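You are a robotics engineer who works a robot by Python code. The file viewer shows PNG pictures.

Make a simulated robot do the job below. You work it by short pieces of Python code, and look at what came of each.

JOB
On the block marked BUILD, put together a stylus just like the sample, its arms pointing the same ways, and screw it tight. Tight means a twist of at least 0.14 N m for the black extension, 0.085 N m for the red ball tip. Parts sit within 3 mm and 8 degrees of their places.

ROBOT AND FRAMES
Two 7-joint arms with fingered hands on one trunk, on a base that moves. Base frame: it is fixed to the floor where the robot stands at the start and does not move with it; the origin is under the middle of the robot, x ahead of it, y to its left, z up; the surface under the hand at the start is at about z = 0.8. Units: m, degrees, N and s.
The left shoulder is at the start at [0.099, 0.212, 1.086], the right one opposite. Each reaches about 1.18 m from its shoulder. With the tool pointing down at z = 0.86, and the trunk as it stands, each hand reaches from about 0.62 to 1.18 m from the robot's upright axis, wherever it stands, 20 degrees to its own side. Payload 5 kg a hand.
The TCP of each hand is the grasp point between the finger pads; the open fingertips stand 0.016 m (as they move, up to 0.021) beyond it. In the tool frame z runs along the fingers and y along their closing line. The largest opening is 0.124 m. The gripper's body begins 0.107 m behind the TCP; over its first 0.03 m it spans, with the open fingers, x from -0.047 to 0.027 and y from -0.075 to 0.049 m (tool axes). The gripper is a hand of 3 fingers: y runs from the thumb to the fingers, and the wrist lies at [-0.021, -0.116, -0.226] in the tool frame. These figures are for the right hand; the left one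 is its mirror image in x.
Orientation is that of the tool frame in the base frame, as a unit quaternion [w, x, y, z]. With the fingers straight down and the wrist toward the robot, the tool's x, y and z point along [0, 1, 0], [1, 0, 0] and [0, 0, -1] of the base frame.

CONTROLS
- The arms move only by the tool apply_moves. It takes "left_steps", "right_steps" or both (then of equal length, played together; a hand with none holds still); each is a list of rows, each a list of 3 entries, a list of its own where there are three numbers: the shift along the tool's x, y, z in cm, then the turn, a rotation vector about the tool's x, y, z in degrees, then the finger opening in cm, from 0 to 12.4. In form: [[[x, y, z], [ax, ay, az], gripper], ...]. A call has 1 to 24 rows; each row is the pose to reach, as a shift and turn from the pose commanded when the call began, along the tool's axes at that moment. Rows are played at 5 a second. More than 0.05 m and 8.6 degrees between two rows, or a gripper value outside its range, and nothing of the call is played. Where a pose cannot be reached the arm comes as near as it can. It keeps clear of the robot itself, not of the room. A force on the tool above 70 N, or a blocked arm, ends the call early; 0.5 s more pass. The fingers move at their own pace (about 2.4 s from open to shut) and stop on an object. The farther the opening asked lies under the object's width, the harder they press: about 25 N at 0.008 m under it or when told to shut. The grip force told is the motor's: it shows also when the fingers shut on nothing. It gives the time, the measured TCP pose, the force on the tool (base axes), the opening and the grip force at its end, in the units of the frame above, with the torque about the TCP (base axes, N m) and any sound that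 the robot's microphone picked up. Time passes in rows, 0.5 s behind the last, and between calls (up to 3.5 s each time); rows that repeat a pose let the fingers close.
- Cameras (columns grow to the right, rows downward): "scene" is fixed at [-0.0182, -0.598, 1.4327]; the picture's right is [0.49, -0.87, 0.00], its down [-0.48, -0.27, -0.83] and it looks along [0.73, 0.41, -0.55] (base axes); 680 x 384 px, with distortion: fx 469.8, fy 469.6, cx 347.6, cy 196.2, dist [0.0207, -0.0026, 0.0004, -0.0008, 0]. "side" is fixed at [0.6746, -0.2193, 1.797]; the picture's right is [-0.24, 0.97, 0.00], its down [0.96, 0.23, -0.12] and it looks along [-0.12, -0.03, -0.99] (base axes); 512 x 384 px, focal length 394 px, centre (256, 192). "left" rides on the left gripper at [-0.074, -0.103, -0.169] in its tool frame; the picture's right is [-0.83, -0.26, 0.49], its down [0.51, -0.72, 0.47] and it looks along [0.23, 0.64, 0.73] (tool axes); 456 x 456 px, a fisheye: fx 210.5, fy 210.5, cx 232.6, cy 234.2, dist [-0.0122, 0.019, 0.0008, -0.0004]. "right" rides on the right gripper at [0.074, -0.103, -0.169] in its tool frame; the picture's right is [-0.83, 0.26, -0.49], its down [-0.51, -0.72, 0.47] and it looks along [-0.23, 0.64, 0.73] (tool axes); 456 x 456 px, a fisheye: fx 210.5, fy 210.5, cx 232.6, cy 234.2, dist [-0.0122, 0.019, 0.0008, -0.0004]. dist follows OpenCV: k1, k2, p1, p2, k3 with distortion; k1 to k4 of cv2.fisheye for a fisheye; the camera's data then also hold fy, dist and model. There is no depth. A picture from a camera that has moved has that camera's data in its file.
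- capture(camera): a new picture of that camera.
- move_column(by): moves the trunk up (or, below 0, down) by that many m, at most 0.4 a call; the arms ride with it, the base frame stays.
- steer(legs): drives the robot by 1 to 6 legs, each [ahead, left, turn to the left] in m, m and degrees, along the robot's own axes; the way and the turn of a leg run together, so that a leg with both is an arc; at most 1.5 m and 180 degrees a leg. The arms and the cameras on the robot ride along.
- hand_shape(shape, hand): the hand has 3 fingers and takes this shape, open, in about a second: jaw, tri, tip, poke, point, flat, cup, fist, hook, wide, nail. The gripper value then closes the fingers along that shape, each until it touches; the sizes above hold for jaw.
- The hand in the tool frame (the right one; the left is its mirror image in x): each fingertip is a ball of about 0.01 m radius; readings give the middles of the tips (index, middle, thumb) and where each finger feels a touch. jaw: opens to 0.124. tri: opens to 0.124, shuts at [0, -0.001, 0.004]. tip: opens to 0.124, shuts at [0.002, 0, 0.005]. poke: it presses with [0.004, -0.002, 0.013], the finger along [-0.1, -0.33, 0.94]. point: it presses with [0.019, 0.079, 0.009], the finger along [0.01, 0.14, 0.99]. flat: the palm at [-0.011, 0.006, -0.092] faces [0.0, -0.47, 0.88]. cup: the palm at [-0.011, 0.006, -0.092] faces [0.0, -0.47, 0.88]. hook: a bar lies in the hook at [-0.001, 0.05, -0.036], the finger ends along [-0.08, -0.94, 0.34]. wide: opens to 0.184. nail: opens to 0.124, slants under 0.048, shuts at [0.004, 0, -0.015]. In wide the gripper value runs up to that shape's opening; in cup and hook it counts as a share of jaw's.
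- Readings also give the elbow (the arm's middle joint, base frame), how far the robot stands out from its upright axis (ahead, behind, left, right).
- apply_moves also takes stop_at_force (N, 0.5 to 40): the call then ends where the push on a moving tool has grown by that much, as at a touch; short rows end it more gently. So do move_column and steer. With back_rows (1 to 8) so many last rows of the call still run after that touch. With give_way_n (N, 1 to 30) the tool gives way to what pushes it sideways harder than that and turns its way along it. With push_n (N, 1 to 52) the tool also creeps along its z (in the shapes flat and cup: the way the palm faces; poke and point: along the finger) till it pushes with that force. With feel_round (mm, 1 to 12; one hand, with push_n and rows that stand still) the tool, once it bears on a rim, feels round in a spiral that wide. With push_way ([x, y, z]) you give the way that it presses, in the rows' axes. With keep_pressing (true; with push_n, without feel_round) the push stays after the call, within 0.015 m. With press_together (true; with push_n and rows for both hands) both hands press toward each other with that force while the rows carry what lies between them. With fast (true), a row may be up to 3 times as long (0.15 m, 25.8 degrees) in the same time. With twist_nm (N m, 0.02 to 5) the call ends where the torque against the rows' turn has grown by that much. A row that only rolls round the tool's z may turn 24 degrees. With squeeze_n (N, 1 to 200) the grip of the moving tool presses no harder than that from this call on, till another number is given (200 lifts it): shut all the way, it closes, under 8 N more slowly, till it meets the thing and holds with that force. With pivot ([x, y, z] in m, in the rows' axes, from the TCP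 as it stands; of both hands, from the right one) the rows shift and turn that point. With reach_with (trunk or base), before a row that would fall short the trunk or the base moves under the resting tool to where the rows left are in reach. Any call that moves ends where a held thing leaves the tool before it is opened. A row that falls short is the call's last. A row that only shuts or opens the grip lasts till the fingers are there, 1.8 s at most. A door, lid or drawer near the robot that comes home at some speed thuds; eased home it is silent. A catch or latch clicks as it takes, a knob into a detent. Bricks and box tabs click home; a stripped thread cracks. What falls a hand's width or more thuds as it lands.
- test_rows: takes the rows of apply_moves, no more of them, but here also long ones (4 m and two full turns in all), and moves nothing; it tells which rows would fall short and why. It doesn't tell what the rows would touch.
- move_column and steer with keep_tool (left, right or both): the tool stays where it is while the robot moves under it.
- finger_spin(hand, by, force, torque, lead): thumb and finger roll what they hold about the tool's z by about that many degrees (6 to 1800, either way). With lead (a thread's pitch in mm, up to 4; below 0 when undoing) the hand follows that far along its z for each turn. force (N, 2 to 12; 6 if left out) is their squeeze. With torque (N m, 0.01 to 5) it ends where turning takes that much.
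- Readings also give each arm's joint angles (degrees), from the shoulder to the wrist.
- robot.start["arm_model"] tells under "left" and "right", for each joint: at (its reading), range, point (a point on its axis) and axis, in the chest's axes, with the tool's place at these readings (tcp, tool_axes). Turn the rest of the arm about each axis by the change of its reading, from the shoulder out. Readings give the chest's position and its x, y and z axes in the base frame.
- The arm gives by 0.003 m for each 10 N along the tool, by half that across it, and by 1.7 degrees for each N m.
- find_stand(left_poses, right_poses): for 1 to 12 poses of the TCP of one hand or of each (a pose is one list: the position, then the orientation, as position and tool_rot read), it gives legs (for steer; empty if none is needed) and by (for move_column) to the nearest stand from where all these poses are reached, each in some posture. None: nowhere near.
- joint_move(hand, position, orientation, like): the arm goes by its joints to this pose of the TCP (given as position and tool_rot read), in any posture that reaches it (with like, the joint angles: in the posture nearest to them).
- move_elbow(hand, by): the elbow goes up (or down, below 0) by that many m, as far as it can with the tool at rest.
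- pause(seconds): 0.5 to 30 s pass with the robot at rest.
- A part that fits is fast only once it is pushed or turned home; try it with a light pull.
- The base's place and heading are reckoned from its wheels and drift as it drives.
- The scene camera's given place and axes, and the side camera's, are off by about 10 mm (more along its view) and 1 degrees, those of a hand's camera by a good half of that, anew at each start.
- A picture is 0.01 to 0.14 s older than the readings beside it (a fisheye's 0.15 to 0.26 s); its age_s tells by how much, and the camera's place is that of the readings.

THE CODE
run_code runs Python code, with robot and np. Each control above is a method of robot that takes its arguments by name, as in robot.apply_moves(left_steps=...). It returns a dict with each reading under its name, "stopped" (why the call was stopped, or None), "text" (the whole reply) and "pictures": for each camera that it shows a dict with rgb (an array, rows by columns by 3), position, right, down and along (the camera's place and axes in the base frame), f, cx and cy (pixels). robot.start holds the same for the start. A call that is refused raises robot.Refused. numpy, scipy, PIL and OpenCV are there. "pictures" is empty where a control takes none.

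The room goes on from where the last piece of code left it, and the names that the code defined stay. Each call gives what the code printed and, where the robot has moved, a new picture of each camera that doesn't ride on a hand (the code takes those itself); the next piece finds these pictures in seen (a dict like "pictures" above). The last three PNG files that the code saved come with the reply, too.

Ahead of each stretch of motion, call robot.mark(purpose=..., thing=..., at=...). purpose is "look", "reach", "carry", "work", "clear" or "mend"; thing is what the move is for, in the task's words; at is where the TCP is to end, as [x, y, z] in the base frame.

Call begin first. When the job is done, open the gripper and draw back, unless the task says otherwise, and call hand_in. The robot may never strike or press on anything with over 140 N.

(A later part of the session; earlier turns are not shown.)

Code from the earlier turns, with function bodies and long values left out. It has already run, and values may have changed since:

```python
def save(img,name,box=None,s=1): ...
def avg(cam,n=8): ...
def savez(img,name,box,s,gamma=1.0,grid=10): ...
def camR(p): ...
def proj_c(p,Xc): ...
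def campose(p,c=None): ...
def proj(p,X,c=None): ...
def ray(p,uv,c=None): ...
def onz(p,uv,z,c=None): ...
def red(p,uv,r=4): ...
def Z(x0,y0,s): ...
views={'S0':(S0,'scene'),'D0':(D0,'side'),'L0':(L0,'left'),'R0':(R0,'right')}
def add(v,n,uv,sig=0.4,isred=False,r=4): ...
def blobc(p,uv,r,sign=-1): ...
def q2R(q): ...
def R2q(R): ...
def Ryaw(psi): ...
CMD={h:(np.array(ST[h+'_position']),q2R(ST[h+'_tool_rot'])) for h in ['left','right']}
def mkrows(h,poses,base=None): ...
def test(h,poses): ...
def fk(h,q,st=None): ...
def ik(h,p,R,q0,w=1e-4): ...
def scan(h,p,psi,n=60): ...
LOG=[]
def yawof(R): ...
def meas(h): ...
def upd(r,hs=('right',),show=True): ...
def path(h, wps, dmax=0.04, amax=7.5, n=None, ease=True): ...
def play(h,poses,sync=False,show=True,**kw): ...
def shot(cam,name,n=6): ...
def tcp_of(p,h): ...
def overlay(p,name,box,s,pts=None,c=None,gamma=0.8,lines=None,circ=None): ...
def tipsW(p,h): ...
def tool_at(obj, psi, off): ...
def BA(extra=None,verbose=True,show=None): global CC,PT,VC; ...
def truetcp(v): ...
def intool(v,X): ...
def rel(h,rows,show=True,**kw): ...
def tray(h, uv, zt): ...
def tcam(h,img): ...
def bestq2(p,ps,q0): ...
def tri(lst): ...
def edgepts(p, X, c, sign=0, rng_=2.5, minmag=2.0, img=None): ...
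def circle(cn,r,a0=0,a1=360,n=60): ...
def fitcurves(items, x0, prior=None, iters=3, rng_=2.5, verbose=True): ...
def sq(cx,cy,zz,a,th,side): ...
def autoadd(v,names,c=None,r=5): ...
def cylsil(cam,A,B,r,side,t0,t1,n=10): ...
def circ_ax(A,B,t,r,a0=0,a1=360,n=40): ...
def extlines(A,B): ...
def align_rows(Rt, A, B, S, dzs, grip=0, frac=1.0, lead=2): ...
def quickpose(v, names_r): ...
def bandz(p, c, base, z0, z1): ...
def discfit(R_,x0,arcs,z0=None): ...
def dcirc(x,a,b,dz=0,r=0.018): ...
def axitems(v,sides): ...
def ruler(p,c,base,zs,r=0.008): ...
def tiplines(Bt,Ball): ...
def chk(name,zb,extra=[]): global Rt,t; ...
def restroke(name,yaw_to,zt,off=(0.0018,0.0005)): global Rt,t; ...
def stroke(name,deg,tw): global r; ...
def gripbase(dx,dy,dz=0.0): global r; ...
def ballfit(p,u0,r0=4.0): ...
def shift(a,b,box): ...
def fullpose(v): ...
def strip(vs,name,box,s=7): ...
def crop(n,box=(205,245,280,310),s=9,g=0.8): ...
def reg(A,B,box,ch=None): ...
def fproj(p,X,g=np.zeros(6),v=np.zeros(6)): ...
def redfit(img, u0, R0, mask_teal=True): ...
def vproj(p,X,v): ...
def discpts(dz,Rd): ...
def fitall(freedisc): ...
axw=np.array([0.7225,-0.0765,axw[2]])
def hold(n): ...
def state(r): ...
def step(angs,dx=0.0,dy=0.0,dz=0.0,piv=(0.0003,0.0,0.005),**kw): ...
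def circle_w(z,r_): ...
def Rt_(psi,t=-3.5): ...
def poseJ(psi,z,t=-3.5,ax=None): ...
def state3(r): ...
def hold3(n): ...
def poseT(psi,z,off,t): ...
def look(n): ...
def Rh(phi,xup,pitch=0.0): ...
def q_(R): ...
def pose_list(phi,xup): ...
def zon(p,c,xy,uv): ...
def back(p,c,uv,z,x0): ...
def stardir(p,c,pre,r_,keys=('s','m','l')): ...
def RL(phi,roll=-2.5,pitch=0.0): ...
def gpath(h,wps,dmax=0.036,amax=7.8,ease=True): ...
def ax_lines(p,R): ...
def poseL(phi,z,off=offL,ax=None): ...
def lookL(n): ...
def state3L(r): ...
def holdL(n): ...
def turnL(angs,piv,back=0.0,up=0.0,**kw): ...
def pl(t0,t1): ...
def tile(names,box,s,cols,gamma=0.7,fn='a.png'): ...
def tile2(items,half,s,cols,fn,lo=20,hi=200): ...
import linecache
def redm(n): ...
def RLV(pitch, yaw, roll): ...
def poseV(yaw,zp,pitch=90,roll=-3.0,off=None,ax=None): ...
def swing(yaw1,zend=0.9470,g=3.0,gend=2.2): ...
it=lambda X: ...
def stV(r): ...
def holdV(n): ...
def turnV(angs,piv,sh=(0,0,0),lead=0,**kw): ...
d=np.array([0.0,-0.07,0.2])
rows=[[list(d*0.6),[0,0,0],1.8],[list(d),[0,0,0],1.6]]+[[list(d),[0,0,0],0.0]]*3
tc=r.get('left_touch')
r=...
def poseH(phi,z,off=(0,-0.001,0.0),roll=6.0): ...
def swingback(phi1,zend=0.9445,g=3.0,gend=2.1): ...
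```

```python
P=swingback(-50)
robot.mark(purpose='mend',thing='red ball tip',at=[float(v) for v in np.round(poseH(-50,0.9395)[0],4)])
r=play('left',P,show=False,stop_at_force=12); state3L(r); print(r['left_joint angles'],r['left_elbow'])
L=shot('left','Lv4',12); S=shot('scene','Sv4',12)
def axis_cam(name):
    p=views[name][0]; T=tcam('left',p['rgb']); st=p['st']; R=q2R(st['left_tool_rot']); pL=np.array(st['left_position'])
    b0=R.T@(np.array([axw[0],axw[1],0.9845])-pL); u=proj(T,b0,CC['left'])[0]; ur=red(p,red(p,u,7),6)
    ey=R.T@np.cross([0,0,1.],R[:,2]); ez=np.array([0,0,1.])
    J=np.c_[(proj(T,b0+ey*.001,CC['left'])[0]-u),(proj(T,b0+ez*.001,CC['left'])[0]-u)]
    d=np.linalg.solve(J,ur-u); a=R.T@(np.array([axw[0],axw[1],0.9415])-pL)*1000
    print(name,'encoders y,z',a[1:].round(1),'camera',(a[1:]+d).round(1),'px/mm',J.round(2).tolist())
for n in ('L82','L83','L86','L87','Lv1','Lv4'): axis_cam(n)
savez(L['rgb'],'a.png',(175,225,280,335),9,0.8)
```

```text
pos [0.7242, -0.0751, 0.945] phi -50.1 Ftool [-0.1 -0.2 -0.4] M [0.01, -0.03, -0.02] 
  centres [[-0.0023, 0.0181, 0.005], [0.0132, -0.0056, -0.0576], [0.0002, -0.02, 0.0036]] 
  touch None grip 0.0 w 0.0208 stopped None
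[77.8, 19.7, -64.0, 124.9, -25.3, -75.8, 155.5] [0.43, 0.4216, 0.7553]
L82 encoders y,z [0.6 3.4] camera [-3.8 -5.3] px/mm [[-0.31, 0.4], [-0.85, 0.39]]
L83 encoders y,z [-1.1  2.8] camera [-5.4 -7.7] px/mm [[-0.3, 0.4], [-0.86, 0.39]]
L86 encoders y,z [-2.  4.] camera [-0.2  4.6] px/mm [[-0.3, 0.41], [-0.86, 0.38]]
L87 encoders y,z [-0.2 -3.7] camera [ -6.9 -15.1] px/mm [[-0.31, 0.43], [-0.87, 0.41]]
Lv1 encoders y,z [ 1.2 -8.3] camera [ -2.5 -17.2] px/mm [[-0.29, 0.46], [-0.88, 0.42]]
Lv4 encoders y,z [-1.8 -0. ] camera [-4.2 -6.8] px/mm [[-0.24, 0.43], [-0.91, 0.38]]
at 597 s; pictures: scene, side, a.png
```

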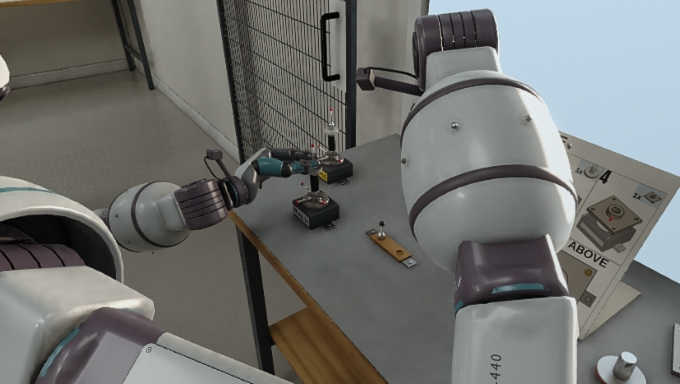

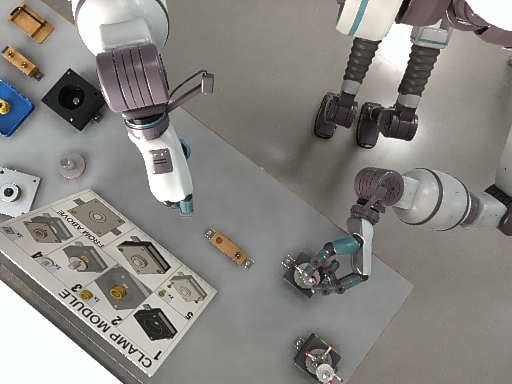

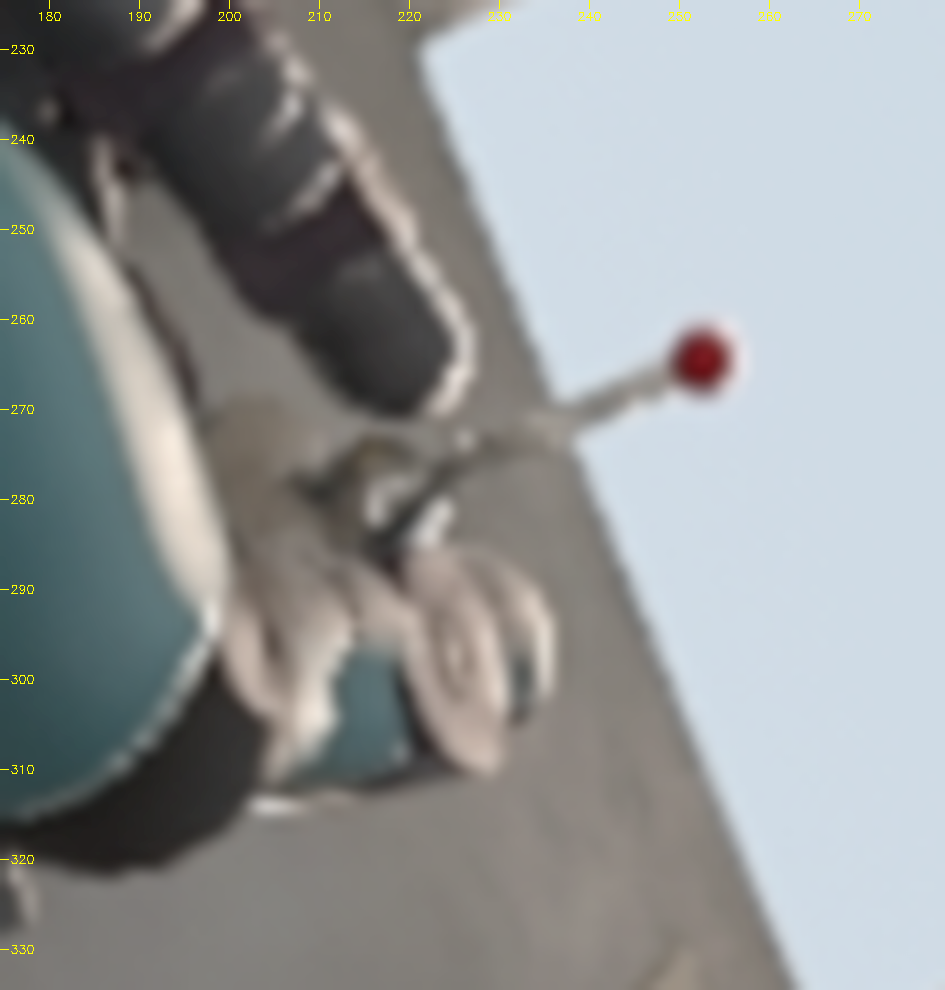

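```python
p0_,R0_=CMD['left']; dn=R0_.T@np.array([0,0,-1.])
rows=[[[float(v) for v in dn*z],[0,0,0],1.8] for z in (0.15,0.3,0.4,0.46,0.52,0.57,0.62,0.66)]
r=rel('left',rows,show=False,stop_at_force=1.5); state3L(r); print(CMD['left'][0])
r=rel('left',[[[0,0,0],[0,0,0],0]]*3,show=False,squeeze_n=7)
r=holdL(3)
```

```text
pos [0.723, -0.0772, 0.9384] phi -50.2 Ftool [-1.5 -1.9  1.4] M [0.01, -0.04, -0.02] 
  centres [[-0.0031, 0.0144, 0.004], [0.0129, -0.0053, -0.0615], [-0.0006, -0.0174, 0.0031]] 
  touch [[0.0063, 0.0171, 0.0035], None, [0.0002, -0.0095, 0.0018]] grip 4.3 w 0.0181 stopped stopped in row 8 (left hand): the force on the tool changed by as much as was asked; the commanded pose now lies on the row's line, as far along as the tool got
[ 0.723  -0.0772  0.9384]
pos [0.7229, -0.0777, 0.9384] phi -50.2 Ftool [-1.2 -2.9  1.4] M [0.01, 0.01, -0.01] 
  centres [[-0.0029, 0.0135, 0.0038], [0.0131, -0.0029, -0.0717], [-0.001, -0.0153, 0.0026]] 
  touch [[0.0002, 0.0094, 0.0016], None, [-0.0001, -0.0092, 0.0013]] grip 7.1 w 0.0174 stopped None
Mz [0.06, -0.02, -0.01] mean M [ 0.003 -0.003  0.01 ]
touch mean [[0.0001, 0.0094, 0.0012], [-0.0001, -0.0093, 0.0013]] twist about touch middle 0.014
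at 602 s; pictures: scene, side
```

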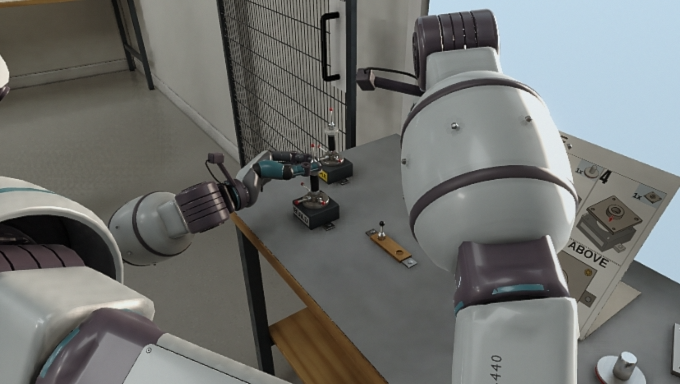

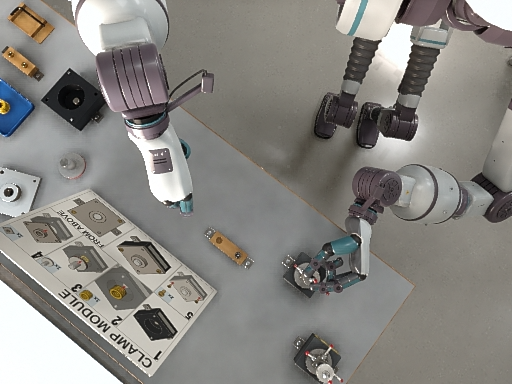

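```python
robot.mark(purpose='work',thing='red ball tip',at=[0.7225,-0.0765,0.9392])
d=np.array([-0.07,-0.09,-0.32])
r=rel('left',[[list(d*e),[0,0,0],0] for e in (0.3,0.65,1,1)],show=False,squeeze_n=21); state3L(r); print(r['left_ft_force'])
r=holdL(2)
```

```text
pos [0.7224, -0.078, 0.9403] phi -50.3 Ftool [ 0.3 -2.4  8.8] M [-0.01, 0.06, -0.02] 
  centres [[-0.0028, 0.0133, 0.0038], [0.0139, -0.0025, -0.0715], [-0.0009, -0.0146, 0.0033]] 
  touch [[-0.0021, 0.0065, 0.0014], None, [-0.0009, -0.007, 0.0003]] grip 21.3 w 0.0144 stopped None
[3.7, -8.3, -0.1]
pos [0.7224, -0.078, 0.9402] phi -50.3 Ftool [ 0.3 -2.4  8.8] M [-0.01, 0.02, -0.02] 
  centres [[-0.0028, 0.0133, 0.0038], [0.0139, -0.0025, -0.0715], [-0.0009, -0.0146, 0.0033]] 
  touch [[-0.002, 0.0067, 0.0015], None, [-0.0007, -0.0072, 0.0012]] grip 21.3 w 0.0143 stopped None
Mz [-0.01, -0.02] mean M [-0.03   0.02  -0.015]
touch mean [[-0.002, 0.0067, 0.0012], [-0.0008, -0.0072, 0.0012]] twist about touch middle -0.013
at 604 s; pictures: scene, side
```

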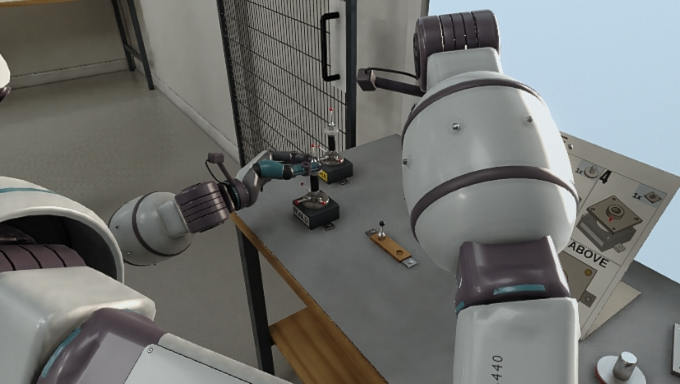

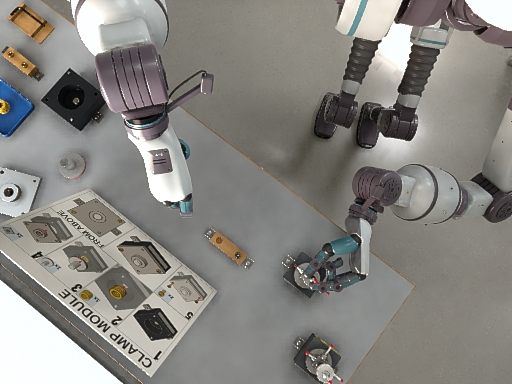

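```python
def pivL(az,ay=-0.0003):
    pm,Rm=meas('left'); pc,Rc=CMD['left']; a=pm+Rm@np.array([0,ay,az]); v=Rc.T@(a-pc); print('pivot',np.round(v*1000,1)); return v
pv=pivL(-0.0013)
r=turnL([0.3,1.0,2.2,3.8,5.6,7.4,9.2,11,12.5,13.5,14],pv,back=0.15,up=-0.03,twist_nm=0.2)
r=holdL(4)
```

```text
pivot [-1.  -0.5  2.1]
pos [0.7222, -0.0773, 0.9383] phi -63.5 Ftool [-0.9 -0.4  8.1] M [0.02, -0.03, 0.08] 
  centres [[-0.003, 0.0122, 0.0036], [0.0139, -0.0025, -0.0715], [0.0001, -0.0137, 0.0027]] 
  touch [[-0.0019, 0.0061, 0.0021], None, [-0.0008, -0.0075, 0.0018]] grip 21.0 w 0.0136 stopped None
[]
pos [0.722, -0.077, 0.9383] phi -64.1 Ftool [-0.2  0.1 10.9] M [0.03, 0.03, 0.07] 
  centres [[-0.0039, 0.0122, 0.004], [0.0139, -0.0025, -0.0715], [-0.0011, -0.0133, 0.0029]] 
  touch [[-0.002, 0.0067, 0.0015], None, [-0.0009, -0.0075, 0.0013]] grip 21.2 w 0.013 stopped None
Mz [0.08, 0.03, 0.03, 0.07] mean M [0.03  0.032 0.053]
touch mean [[-0.002, 0.0068, 0.002], [-0.001, -0.0071, 0.0013]] twist about touch middle 0.053
at 608 s; pictures: scene, side
```

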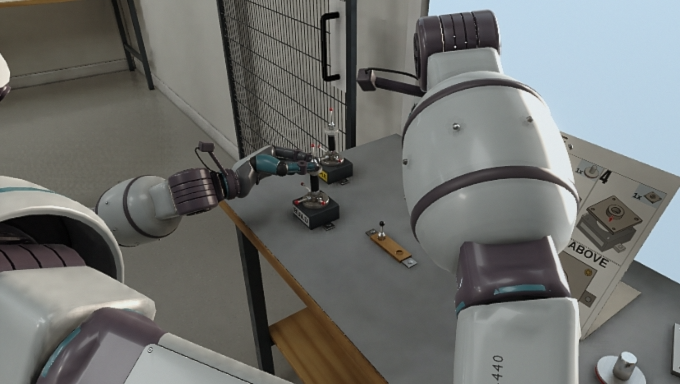

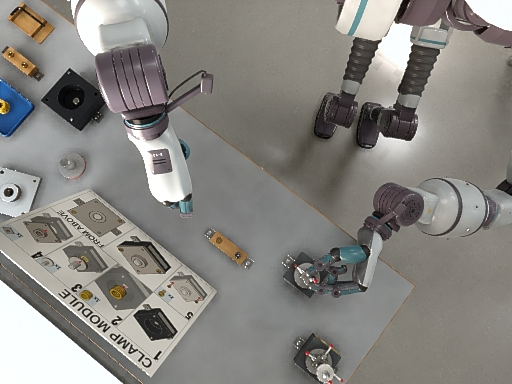

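```python
import re,collections
ks=sorted([k for k in linecache.cache if k.startswith('code')],key=lambda s:int(s[4:]))
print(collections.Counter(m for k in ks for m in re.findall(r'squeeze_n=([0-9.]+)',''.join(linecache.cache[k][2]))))
print(max(e['right_finger_force'] for e in LOG),max(e['left_finger_force'] for e in LOG))
print(r['text'])
```

```text
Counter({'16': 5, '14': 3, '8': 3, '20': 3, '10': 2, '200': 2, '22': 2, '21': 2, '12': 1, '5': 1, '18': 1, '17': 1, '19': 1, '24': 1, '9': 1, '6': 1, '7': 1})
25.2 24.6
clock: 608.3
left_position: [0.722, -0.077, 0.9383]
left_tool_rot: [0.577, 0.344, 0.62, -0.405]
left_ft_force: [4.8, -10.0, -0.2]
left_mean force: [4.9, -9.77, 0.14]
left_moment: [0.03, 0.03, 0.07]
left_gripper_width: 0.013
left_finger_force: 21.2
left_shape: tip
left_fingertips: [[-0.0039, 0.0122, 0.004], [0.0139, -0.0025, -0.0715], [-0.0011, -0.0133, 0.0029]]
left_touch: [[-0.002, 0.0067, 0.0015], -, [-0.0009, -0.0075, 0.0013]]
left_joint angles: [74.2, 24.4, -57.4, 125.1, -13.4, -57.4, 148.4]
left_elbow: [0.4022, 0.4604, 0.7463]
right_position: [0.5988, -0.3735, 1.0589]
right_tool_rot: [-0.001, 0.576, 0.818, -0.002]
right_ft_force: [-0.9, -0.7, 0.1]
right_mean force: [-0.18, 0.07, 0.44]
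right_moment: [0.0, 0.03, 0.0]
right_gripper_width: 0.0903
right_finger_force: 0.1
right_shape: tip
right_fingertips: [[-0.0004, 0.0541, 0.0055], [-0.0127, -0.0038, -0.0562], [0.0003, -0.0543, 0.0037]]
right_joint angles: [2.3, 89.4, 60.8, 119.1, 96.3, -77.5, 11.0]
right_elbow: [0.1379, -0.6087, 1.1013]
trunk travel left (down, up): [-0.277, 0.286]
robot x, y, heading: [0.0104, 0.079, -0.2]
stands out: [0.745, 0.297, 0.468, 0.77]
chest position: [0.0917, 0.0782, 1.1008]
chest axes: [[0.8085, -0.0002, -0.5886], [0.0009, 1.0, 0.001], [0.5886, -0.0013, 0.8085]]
at 608 s; pictures: none, as the robot has not moved
```

```python
d=np.array([-0.04,0,-0.10])
r=rel('left',[[list(d*e),[0,0,0],0] for e in (0.5,1,1)],show=False,squeeze_n=34); state3L(r); print(r['left_ft_force'])
r=holdL(2)
```

```text
pos [0.7218, -0.0759, 0.94] phi -64.1 Ftool [ 0.4 -0.9 10.3] M [0.02, -0.03, 0.06] 
  centres [[-0.0039, 0.0122, 0.004], [0.0139, -0.0025, -0.0715], [-0.0011, -0.0133, 0.0029]] 
  touch [[-0.0024, 0.0072, 0.0025], None, [-0.0016, -0.0068, 0.0009]] grip 25.2 w 0.0101 stopped None
[3.7, -9.7, -0.4]
pos [0.7218, -0.0759, 0.94] phi -64.1 Ftool [-0.4 -0.7 10.8] M [-0.01, -0.04, 0.06] 
  centres [[-0.0039, 0.0122, 0.004], [0.0139, -0.0025, -0.0715], [-0.0011, -0.0133, 0.0029]] 
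  touch [[-0.0021, 0.0074, 0.0012], None, [-0.0003, -0.0072, 0.0012]] grip 24.4 w 0.01 stopped None
Mz [0.07, 0.06] mean M [-0.005 -0.015  0.065]
touch mean [[-0.0022, 0.0072, 0.0016], [-0.0008, -0.0068, 0.001]] twist about touch middle 0.070
at 610 s; pictures: scene, side
```

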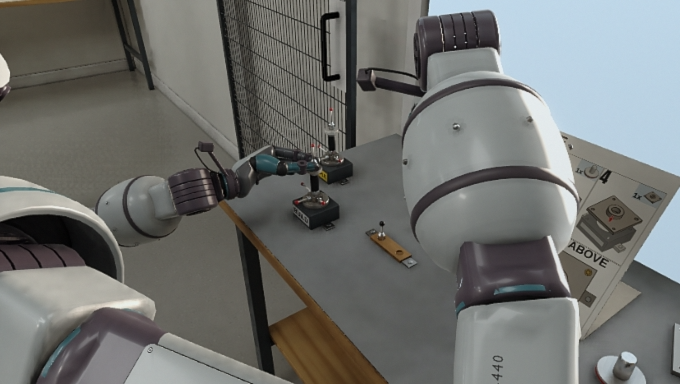

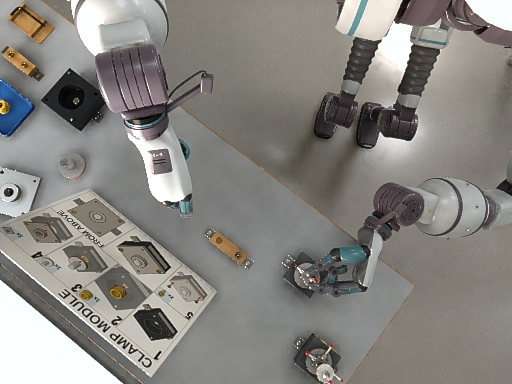

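```python
pv=pivL(-0.0008,0.0002)
r=turnL([0.3,1.0,2.2,3.8,5.6,7.4,9.2,11,12.5,13.5,14],pv,back=0.12,up=0.03,twist_nm=0.16)
r=holdL(5)
```

```text
pivot [-0.8  0.6  2.9]
pos [0.721, -0.0742, 0.9401] phi -77.9 Ftool [ 3.2 -0.9  7.5] M [0.0, 0.0, -0.02] 
  centres [[-0.0026, 0.0134, 0.005], [0.0139, -0.0025, -0.0715], [-0.0002, -0.0137, 0.0029]] 
  touch [[-0.0018, 0.0073, 0.0037], None, [-0.0009, -0.0071, 0.0025]] grip 24.8 w 0.0095 stopped None
[]
pos [0.7211, -0.0681, 0.948] phi -77.8 Ftool [-15.    1.   -4.4] M [-0.12, -0.1, -0.04] 
  centres [[-0.0039, 0.0072, 0.001], [0.0139, -0.0025, -0.0715], [-0.0076, -0.0028, -0.0008]] 
  touch None grip 24.8 w 0.011 stopped None
Mz [0.04, 0.03, -0.02, 0.0, -0.04] mean M [-0.072 -0.03   0.002]
touch mean [[-0.0096, 0.0042, 0.0041], [-0.0016, -0.0067, 0.0033]] twist about touch middle 0.000
at 616 s; pictures: scene, side
```

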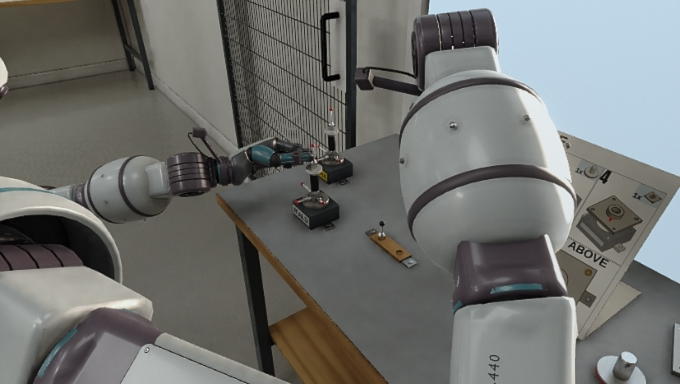

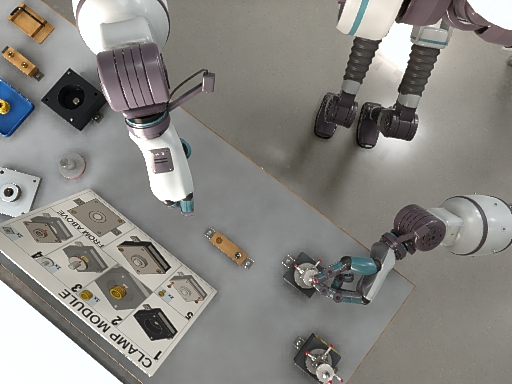

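```python
print(r['left_joint angles'],r['left_elbow'],CMD['left'][0])
robot.mark(purpose='mend',thing='red ball tip',at=[0.7215,-0.073,0.944])
r=rel('left',[[[-0.3,0,0],[0,0,0],2.3],[[-0.45,0,0],[0,0,0],2.3],[[-0.45,0,0],[0,0,0],2.3],[[-0.45,0,0],[0,0,0],2.3]],show=False); state3L(r); print(r['left_ft_force'],r['left_joint angles'],r['left_elbow'])
L=shot('left','Lv5',12); S=shot('scene','Sv5',16)
u=red(S,red(S,(312.3,144.3),3),3); print(u,zon(S,CC['scene'],axw,u))
savez(L['rgb'],'a.png',(175,225,280,335),9,0.8); savez(S['rgb'],'b.png',(280,130,345,205),13,0.8)
```

```text
[79.4, 32.2, -58.4, 122.9, 0.8, -39.8, 146.4] [0.41, 0.5193, 0.7964] [ 0.7201 -0.0713  0.9396]
pos [0.7216, -0.0706, 0.9444] phi -78.0 Ftool [-0.2  0.1 -0.2] M [-0.02, 0.01, 0.0] 
  centres [[-0.0022, 0.0218, 0.0055], [0.0127, -0.0039, -0.0562], [-0.0001, -0.0219, 0.0034]] 
  touch None grip 0.0 w 0.0249 stopped None
[1.3, 0.3, 0.2] [80.2, 32.4, -59.3, 122.9, 1.0, -40.3, 146.8] [0.4159, 0.5228, 0.7979]
[312.51   144.8314] (np.float64(0.9841999999999962), array([-0.23,  0.02]))
at 617 s; pictures: scene, side, a.png, b.png
```

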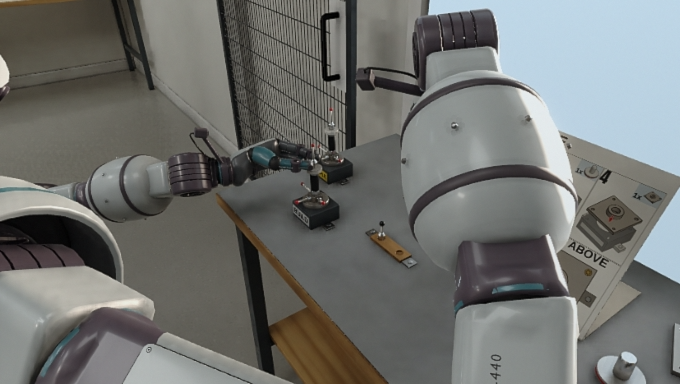

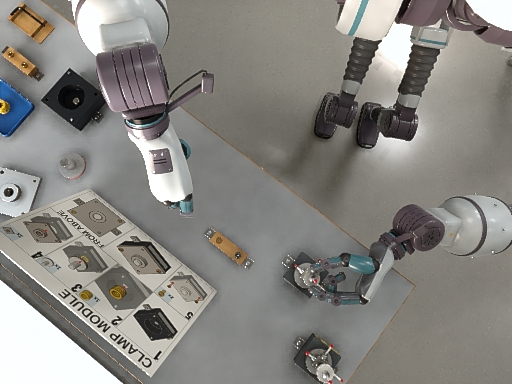

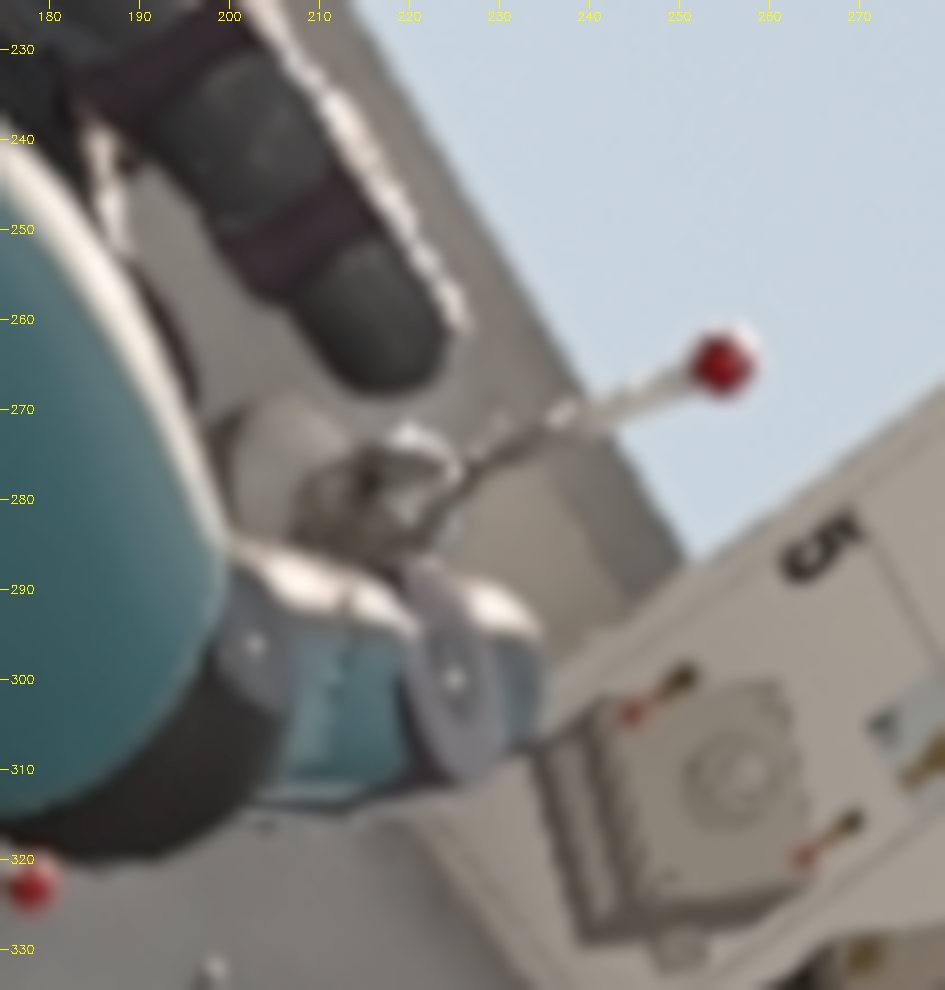

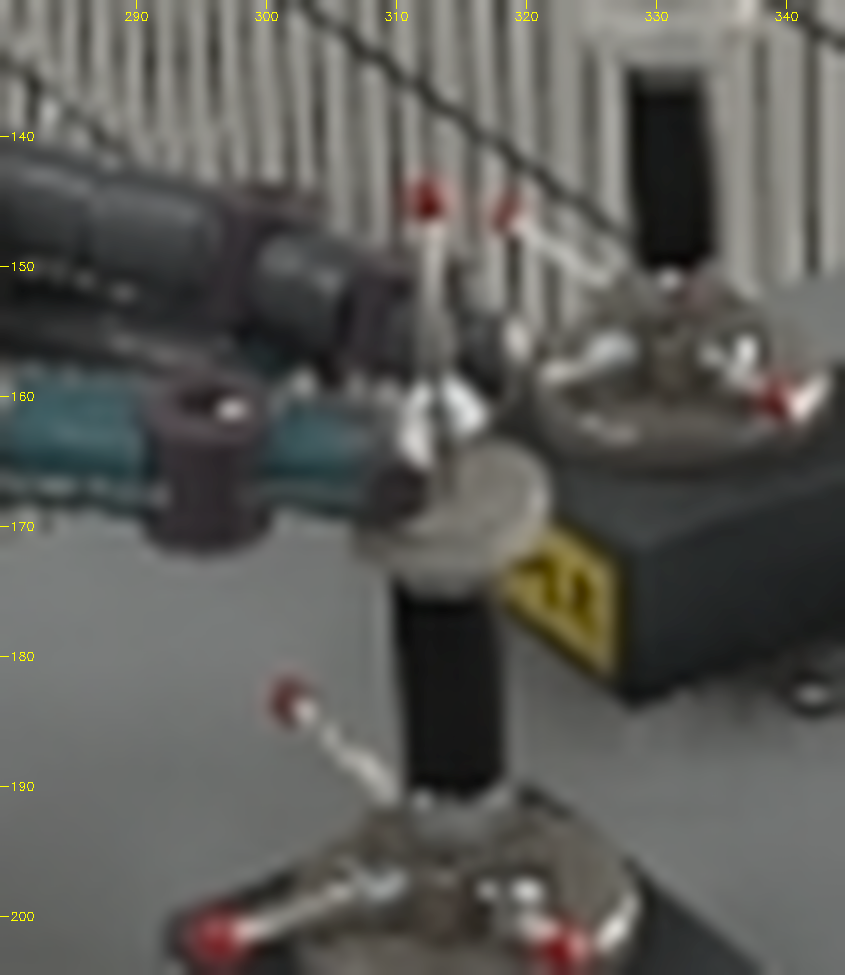

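```python
for e in LOG:
    if e['right_shape']=='nail': print(e['clock'],e['right_gripper_width'],(np.array(e['right_fingertips'])*1000).round(1).tolist(),e.get('right_touch'))
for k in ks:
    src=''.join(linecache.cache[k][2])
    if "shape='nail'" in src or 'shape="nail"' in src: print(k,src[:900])
tile(['R22','R23','R24','R25','R26','R27'],(190,220,300,330),4,3,fn='a.png')
```

```text
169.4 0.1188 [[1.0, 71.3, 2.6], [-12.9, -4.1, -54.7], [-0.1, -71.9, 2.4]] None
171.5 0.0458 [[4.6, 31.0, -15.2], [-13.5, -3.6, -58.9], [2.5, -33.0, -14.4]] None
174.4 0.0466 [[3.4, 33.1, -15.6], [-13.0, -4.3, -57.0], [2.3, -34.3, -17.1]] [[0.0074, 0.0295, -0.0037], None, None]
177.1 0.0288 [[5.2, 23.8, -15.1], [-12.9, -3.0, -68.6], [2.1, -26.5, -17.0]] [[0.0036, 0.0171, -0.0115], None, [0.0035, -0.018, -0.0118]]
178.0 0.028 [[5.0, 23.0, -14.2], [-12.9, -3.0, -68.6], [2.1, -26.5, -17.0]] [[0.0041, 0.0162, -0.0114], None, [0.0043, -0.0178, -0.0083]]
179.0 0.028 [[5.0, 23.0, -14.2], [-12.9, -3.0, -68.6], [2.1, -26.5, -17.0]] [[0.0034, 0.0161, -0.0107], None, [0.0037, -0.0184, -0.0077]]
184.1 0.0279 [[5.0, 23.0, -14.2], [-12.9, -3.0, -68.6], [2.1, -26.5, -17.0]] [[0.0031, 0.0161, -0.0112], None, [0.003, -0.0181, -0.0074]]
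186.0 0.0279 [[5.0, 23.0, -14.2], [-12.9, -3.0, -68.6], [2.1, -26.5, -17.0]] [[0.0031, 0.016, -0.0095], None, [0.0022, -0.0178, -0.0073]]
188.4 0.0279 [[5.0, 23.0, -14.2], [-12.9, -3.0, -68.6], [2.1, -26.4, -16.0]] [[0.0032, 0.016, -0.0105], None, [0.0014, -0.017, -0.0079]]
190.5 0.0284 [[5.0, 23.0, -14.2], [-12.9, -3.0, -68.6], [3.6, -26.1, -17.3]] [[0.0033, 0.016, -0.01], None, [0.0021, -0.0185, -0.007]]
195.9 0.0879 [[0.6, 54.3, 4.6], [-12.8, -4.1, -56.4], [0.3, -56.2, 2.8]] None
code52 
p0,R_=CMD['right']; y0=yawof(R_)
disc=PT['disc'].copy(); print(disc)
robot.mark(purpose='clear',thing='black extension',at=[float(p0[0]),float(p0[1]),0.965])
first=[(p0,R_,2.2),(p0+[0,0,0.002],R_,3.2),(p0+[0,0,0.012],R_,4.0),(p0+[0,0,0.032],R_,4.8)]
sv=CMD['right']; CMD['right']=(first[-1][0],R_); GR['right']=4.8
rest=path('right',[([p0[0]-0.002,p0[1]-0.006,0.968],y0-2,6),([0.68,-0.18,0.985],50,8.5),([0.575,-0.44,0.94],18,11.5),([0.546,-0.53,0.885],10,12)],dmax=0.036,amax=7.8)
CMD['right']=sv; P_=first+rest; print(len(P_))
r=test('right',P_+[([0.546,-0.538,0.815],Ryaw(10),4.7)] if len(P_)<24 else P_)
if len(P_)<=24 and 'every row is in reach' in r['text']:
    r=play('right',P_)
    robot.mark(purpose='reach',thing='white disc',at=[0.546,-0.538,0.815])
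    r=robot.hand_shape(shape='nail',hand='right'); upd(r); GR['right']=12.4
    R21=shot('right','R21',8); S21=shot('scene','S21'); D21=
at 617 s; pictures: a.png
```

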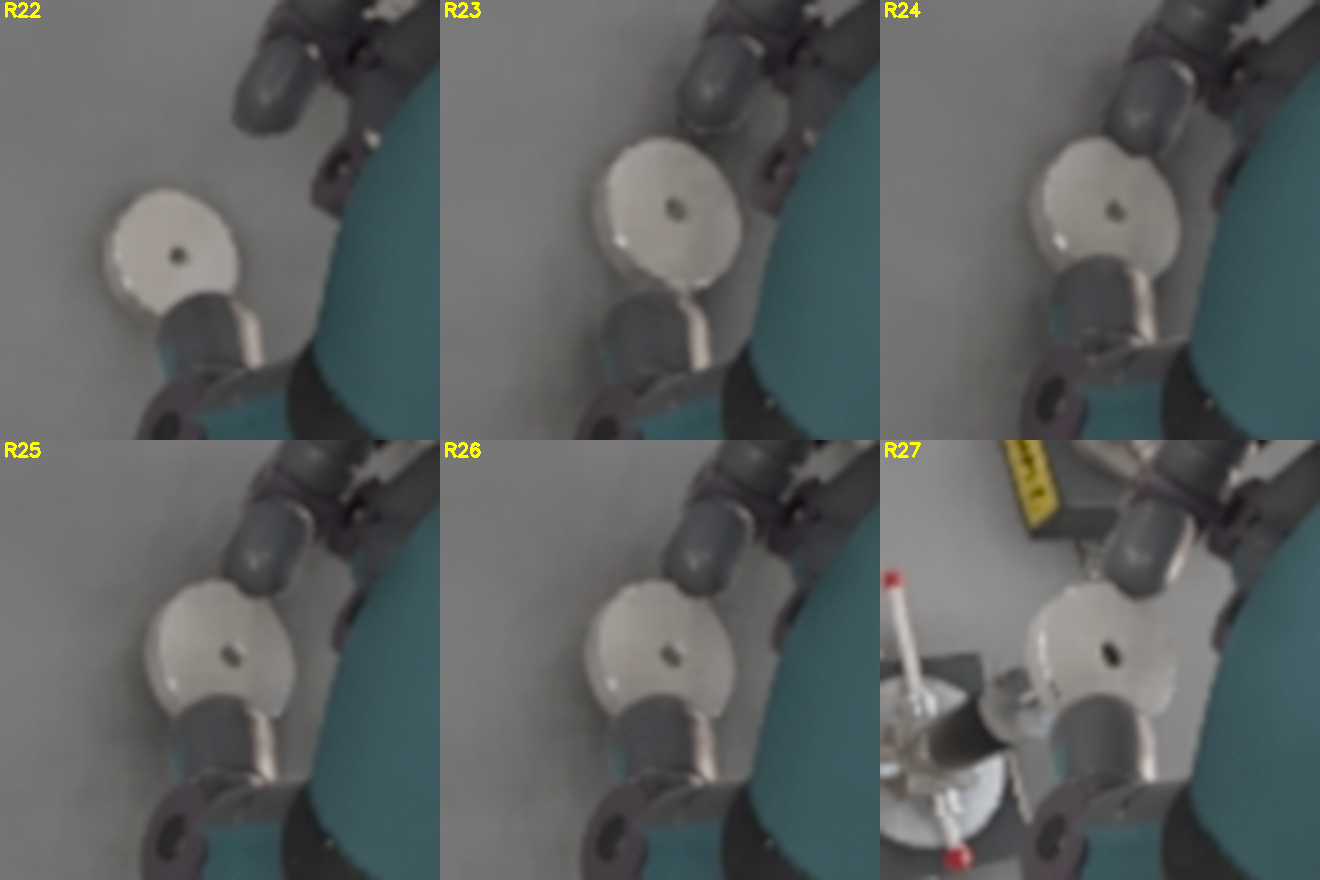

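```python
p0_,R0_=CMD['left']; ph0=np.degrees(np.arctan2(R0_[1,2],R0_[0,2])); offc=R0_.T@(np.array([axw[0],axw[1],p0_[2]])-p0_); print(ph0,offc)
angs=np.cumsum([0.3,0.6,0.9,1.2,1.5]+[1.8]*6+[1.4,1.0,0.6,0.2]); offN=np.array([0,-0.0003,0.0012])
P=[]
for a in angs:
    e=a/angs[-1]; p,R=poseH(ph0+a,p0_[2]*(1-e)+0.9400*e,offc*(1-e)+offN*e); P.append((p,R,2.3-0.4*e))
robot.mark(purpose='mend',thing='red ball tip',at=[float(v) for v in np.round(P[-1][0],4)])
t_=test('left',P)
if 'every row is in reach' in t_['text']:
    r=play('left',P,show=False,twist_nm=0.04); state3L(r)
    pm,Rm=meas('left'); print('axis in tool',Rm.T@(np.array([axw[0],axw[1],pm[2]])-pm),CMD['left'][0])
```

```text
-78.19272681522133 [-0.0001  0.0008  0.0056]
every row is in reach
left fingertips at the last pose, as now bent (base frame): [[0.744, -0.068, 0.94], [0.689, -0.028, 0.928], [0.706, -0.088, 0.943]]
pos [0.7211, -0.0709, 0.9432] phi -74.5 Ftool [-0.9  0.6 -0.2] M [0.02, -0.03, 0.01] 
  centres [[-0.0015, 0.0212, 0.0057], [0.0127, -0.0039, -0.0562], [-0.0003, -0.0218, 0.0037]] 
  touch None grip 0.0 w 0.0203 stopped stopped in row 6 (left hand): the torque grew by the amount asked; the commanded pose is now the measured one
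axis in tool [ 0.     -0.0001  0.0058] [ 0.7211 -0.0709  0.9432]
at 619 s; pictures: scene, side
```

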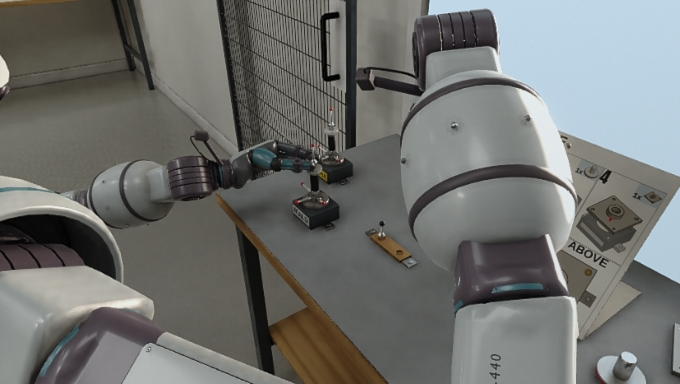

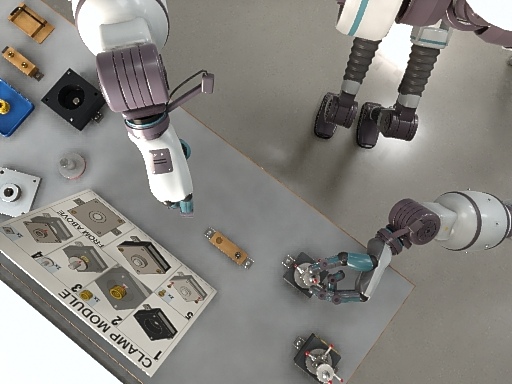

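```python
p0_,R0_=CMD['left']; ph0=np.degrees(np.arctan2(R0_[1,2],R0_[0,2])); offc=R0_.T@(np.array([axw[0],axw[1],p0_[2]])-p0_); print(ph0,offc)
angs=np.cumsum([0.3,0.6,0.9,1.2,1.5]+[1.8]*5+[1.4,1.0,0.6,0.2])
P=[]
for a in angs:
    e=a/angs[-1]; p,R=poseH(ph0+a,p0_[2]*(1-e)+0.9400*e,offc*(1-e)+offN*e); P.append((p,R,2.0-0.1*e))
t_=test('left',P)
if 'every row is in reach' in t_['text']:
    r=play('left',P,show=False,twist_nm=0.065); state3L(r)
    pm,Rm=meas('left'); print('axis in tool',Rm.T@(np.array([axw[0],axw[1],pm[2]])-pm),CMD['left'][0])
```

```text
-74.51904517245296 [ 0.     -0.0001  0.0058]
every row is in reach
left fingertips at the last pose, as now bent (base frame): [[0.743, -0.069, 0.941], [0.688, -0.03, 0.928], [0.706, -0.091, 0.943]]
pos [0.7234, -0.0761, 0.9403] phi -58.1 Ftool [0.2 0.5 0.4] M [-0.01, 0.0, 0.0] 
  centres [[-0.0029, 0.019, 0.0051], [0.0127, -0.0039, -0.0562], [-0.0007, -0.0214, 0.0025]] 
  touch None grip 0.3 w 0.0197 stopped None
axis in tool [ 0.0001 -0.001  -0.0001] [ 0.7221 -0.0753  0.94  ]
at 623 s; pictures: scene, side
```

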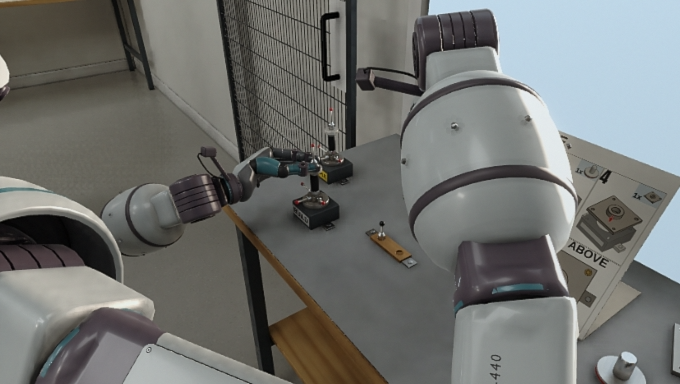

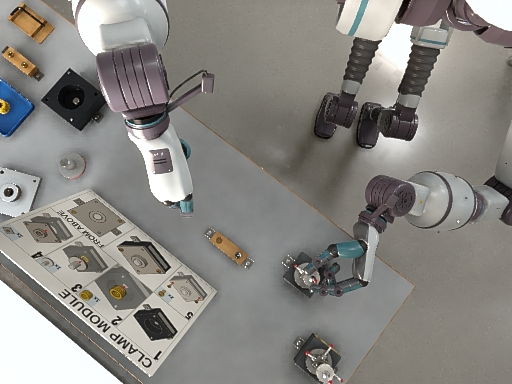

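```python
robot.mark(purpose='work',thing='red ball tip',at=[0.7225,-0.0758,0.9396])
p0_,R0_=CMD['left']; dn=R0_.T@np.array([0,0,-1.])
def fl(r):
    R=q2R(r['left_tool_rot']); ft=np.array(r['left_fingertips'])*1000; tc=r.get('left_touch')
    print(r['clock'],'pos',np.round(np.array(r['left_position'])*1000-[722.5,-76.5,0],1),'F',r['left_ft_force'],r.get('left_mean force'),'Mz',r['left_moment'][2],'g',r['left_finger_force'],'c',ft[0],ft[2],'t',None if not tc else [None if t_ is None else (np.array(t_)*1000).round(1).tolist() for t_ in (tc[0],tc[2])])
d=dn*0.06+np.array([0,0,-0.05])
r=rel('left',[[[float(v) for v in d],[0,0,0],1.7]]+[[[float(v) for v in d],[0,0,0],0]]*4,show=False,squeeze_n=8); fl(r)
tc=r.get('left_touch')
if tc and tc[0] and tc[2]:
    r=rel('left',[[[float(v) for v in -dn*z],[0,0,0],0] for z in (0.22,0.45)],show=False); fl(r)
    for i in range(4):
        r=robot.pause(seconds=0.5); fl(r)
    upd(r,('left',),False)
```

```text
624.5 pos [  1.    0.2 940.2] F [0.8, -1.6, 0.0] [0.09, -0.84, 0.21] Mz 0.0 g 8.3 c [-3.3 13.2  5.1] [ -0.8 -16.3   3.6] t [[-2.1, 6.3, 1.9], [-1.1, -8.1, 2.5]]
625.3 pos [  0.5   0.6 942.4] F [-0.7, -0.5, -6.3] None Mz -0.01 g 8.5 c [-3.3 13.2  5.1] [  1.1 -16.    2.7] t [[-2.4, 6.2, 3.2], [0.1, -8.4, 1.9]]
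625.9 pos [  0.4  -0.4 942.9] F [-0.4, -0.4, -6.2] [-0.5, -0.98, -6.57] Mz -0.03 g 8.0 c [-2.7 12.3  5.3] [  1.5 -15.8   3.6] t [[-3.4, 6.0, 2.9], [-0.6, -8.0, 1.6]]
626.4 pos [  0.4  -0.3 943. ] F [-1.0, -0.9, -7.5] [-0.55, -1.04, -7.31] Mz -0.03 g 8.1 c [-3.1 12.9  5.3] [  1.5 -15.8   3.6] t [[-2.3, 6.0, 2.1], [0.1, -7.7, 2.4]]
626.9 pos [  0.4  -0.3 942.9] F [-0.8, -1.4, -8.1] [-0.29, -0.97, -6.74] Mz -0.01 g 8.5 c [-3.4 11.9  4.8] [  1.5 -15.8   3.6] t [[-3.2, 6.2, 3.2], [0.0, -8.3, 1.8]]
627.4 pos [  0.3  -0.4 942.9] F [-1.7, -0.7, -8.1] [-0.88, -1.38, -7.03] Mz -0.01 g 8.5 c [-3.4 12.2  5.6] [  0.3 -14.9   2.5] t [[-3.7, 5.8, 3.1], [-0.6, -8.1, 2.2]]
at 627 s; pictures: scene, side
```

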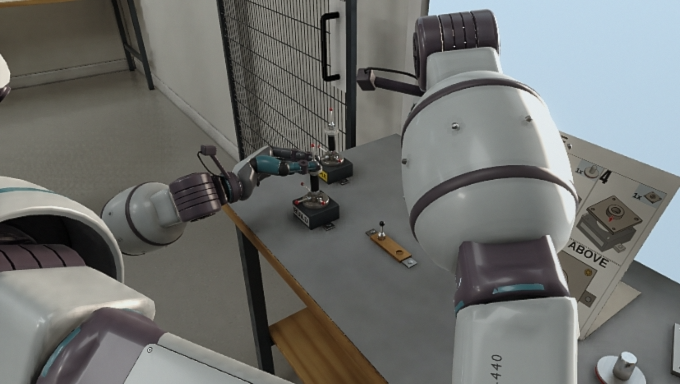

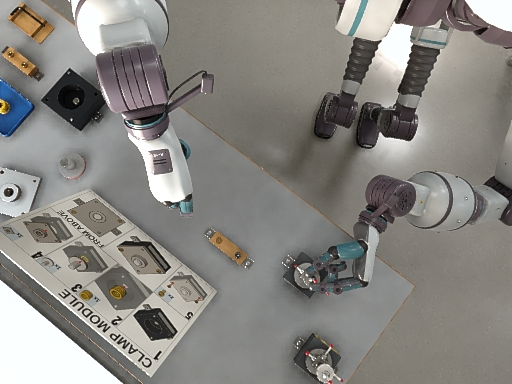

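```python
Ms=[];Fs=[];Ts=[];Cs=[]
for i in range(10):
    r=robot.pause(seconds=0.5); Ms.append(r['left_moment']); Fs.append(r['left_mean force']); tc=r['left_touch']; Ts.append([tc[0],tc[2]]); Cs.append(r['left_fingertips'])
upd(r,('left',),False); R=q2R(r['left_tool_rot'])
M=R.T@np.mean(Ms,0); F=R.T@np.mean(Fs,0); T=np.mean(Ts,0)
print('F tool',F.round(2),'M tool',M.round(3),'touch',(T*1000).round(1).tolist(),'centres',(np.mean(Cs,0)[[0,2]]*1000).round(1).tolist(),r['left_position'])
print([f[2] for f in Fs])
c=T.mean(0); Mc=M-np.cross(c,F); d=(T[0]-T[1])/2
print('moment about touch middle',Mc.round(3),' half difference of x force (index-thumb)/2: %.2f'%(-Mc[2]/(2*d[1])))
L=shot('left','Lv6',12); S=shot('scene','Sv6',16)
savez(L['rgb'],'a.png',(175,225,280,335),9,0.8); savez(S['rgb'],'b.png',(290,135,335,185),20,0.8)
```

```text
F tool [ 7.08 -0.56  1.02] M tool [-0.01   0.027  0.022] touch [[-3.0, 6.0, 2.5], [-0.8, -7.8, 1.9]] centres [[-3.3, 12.1, 5.2], [0.9, -15.9, 4.1]] [0.7231, -0.0771, 0.9429]
[-7.41, -7.2, -6.71, -6.95, -6.99, -6.94, -6.84, -7.25, -6.8, -6.86]
moment about touch middle [-0.01   0.009  0.014]  half difference of x force (index-thumb)/2: -1.05
at 632 s; pictures: scene, side, a.png, b.png
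```

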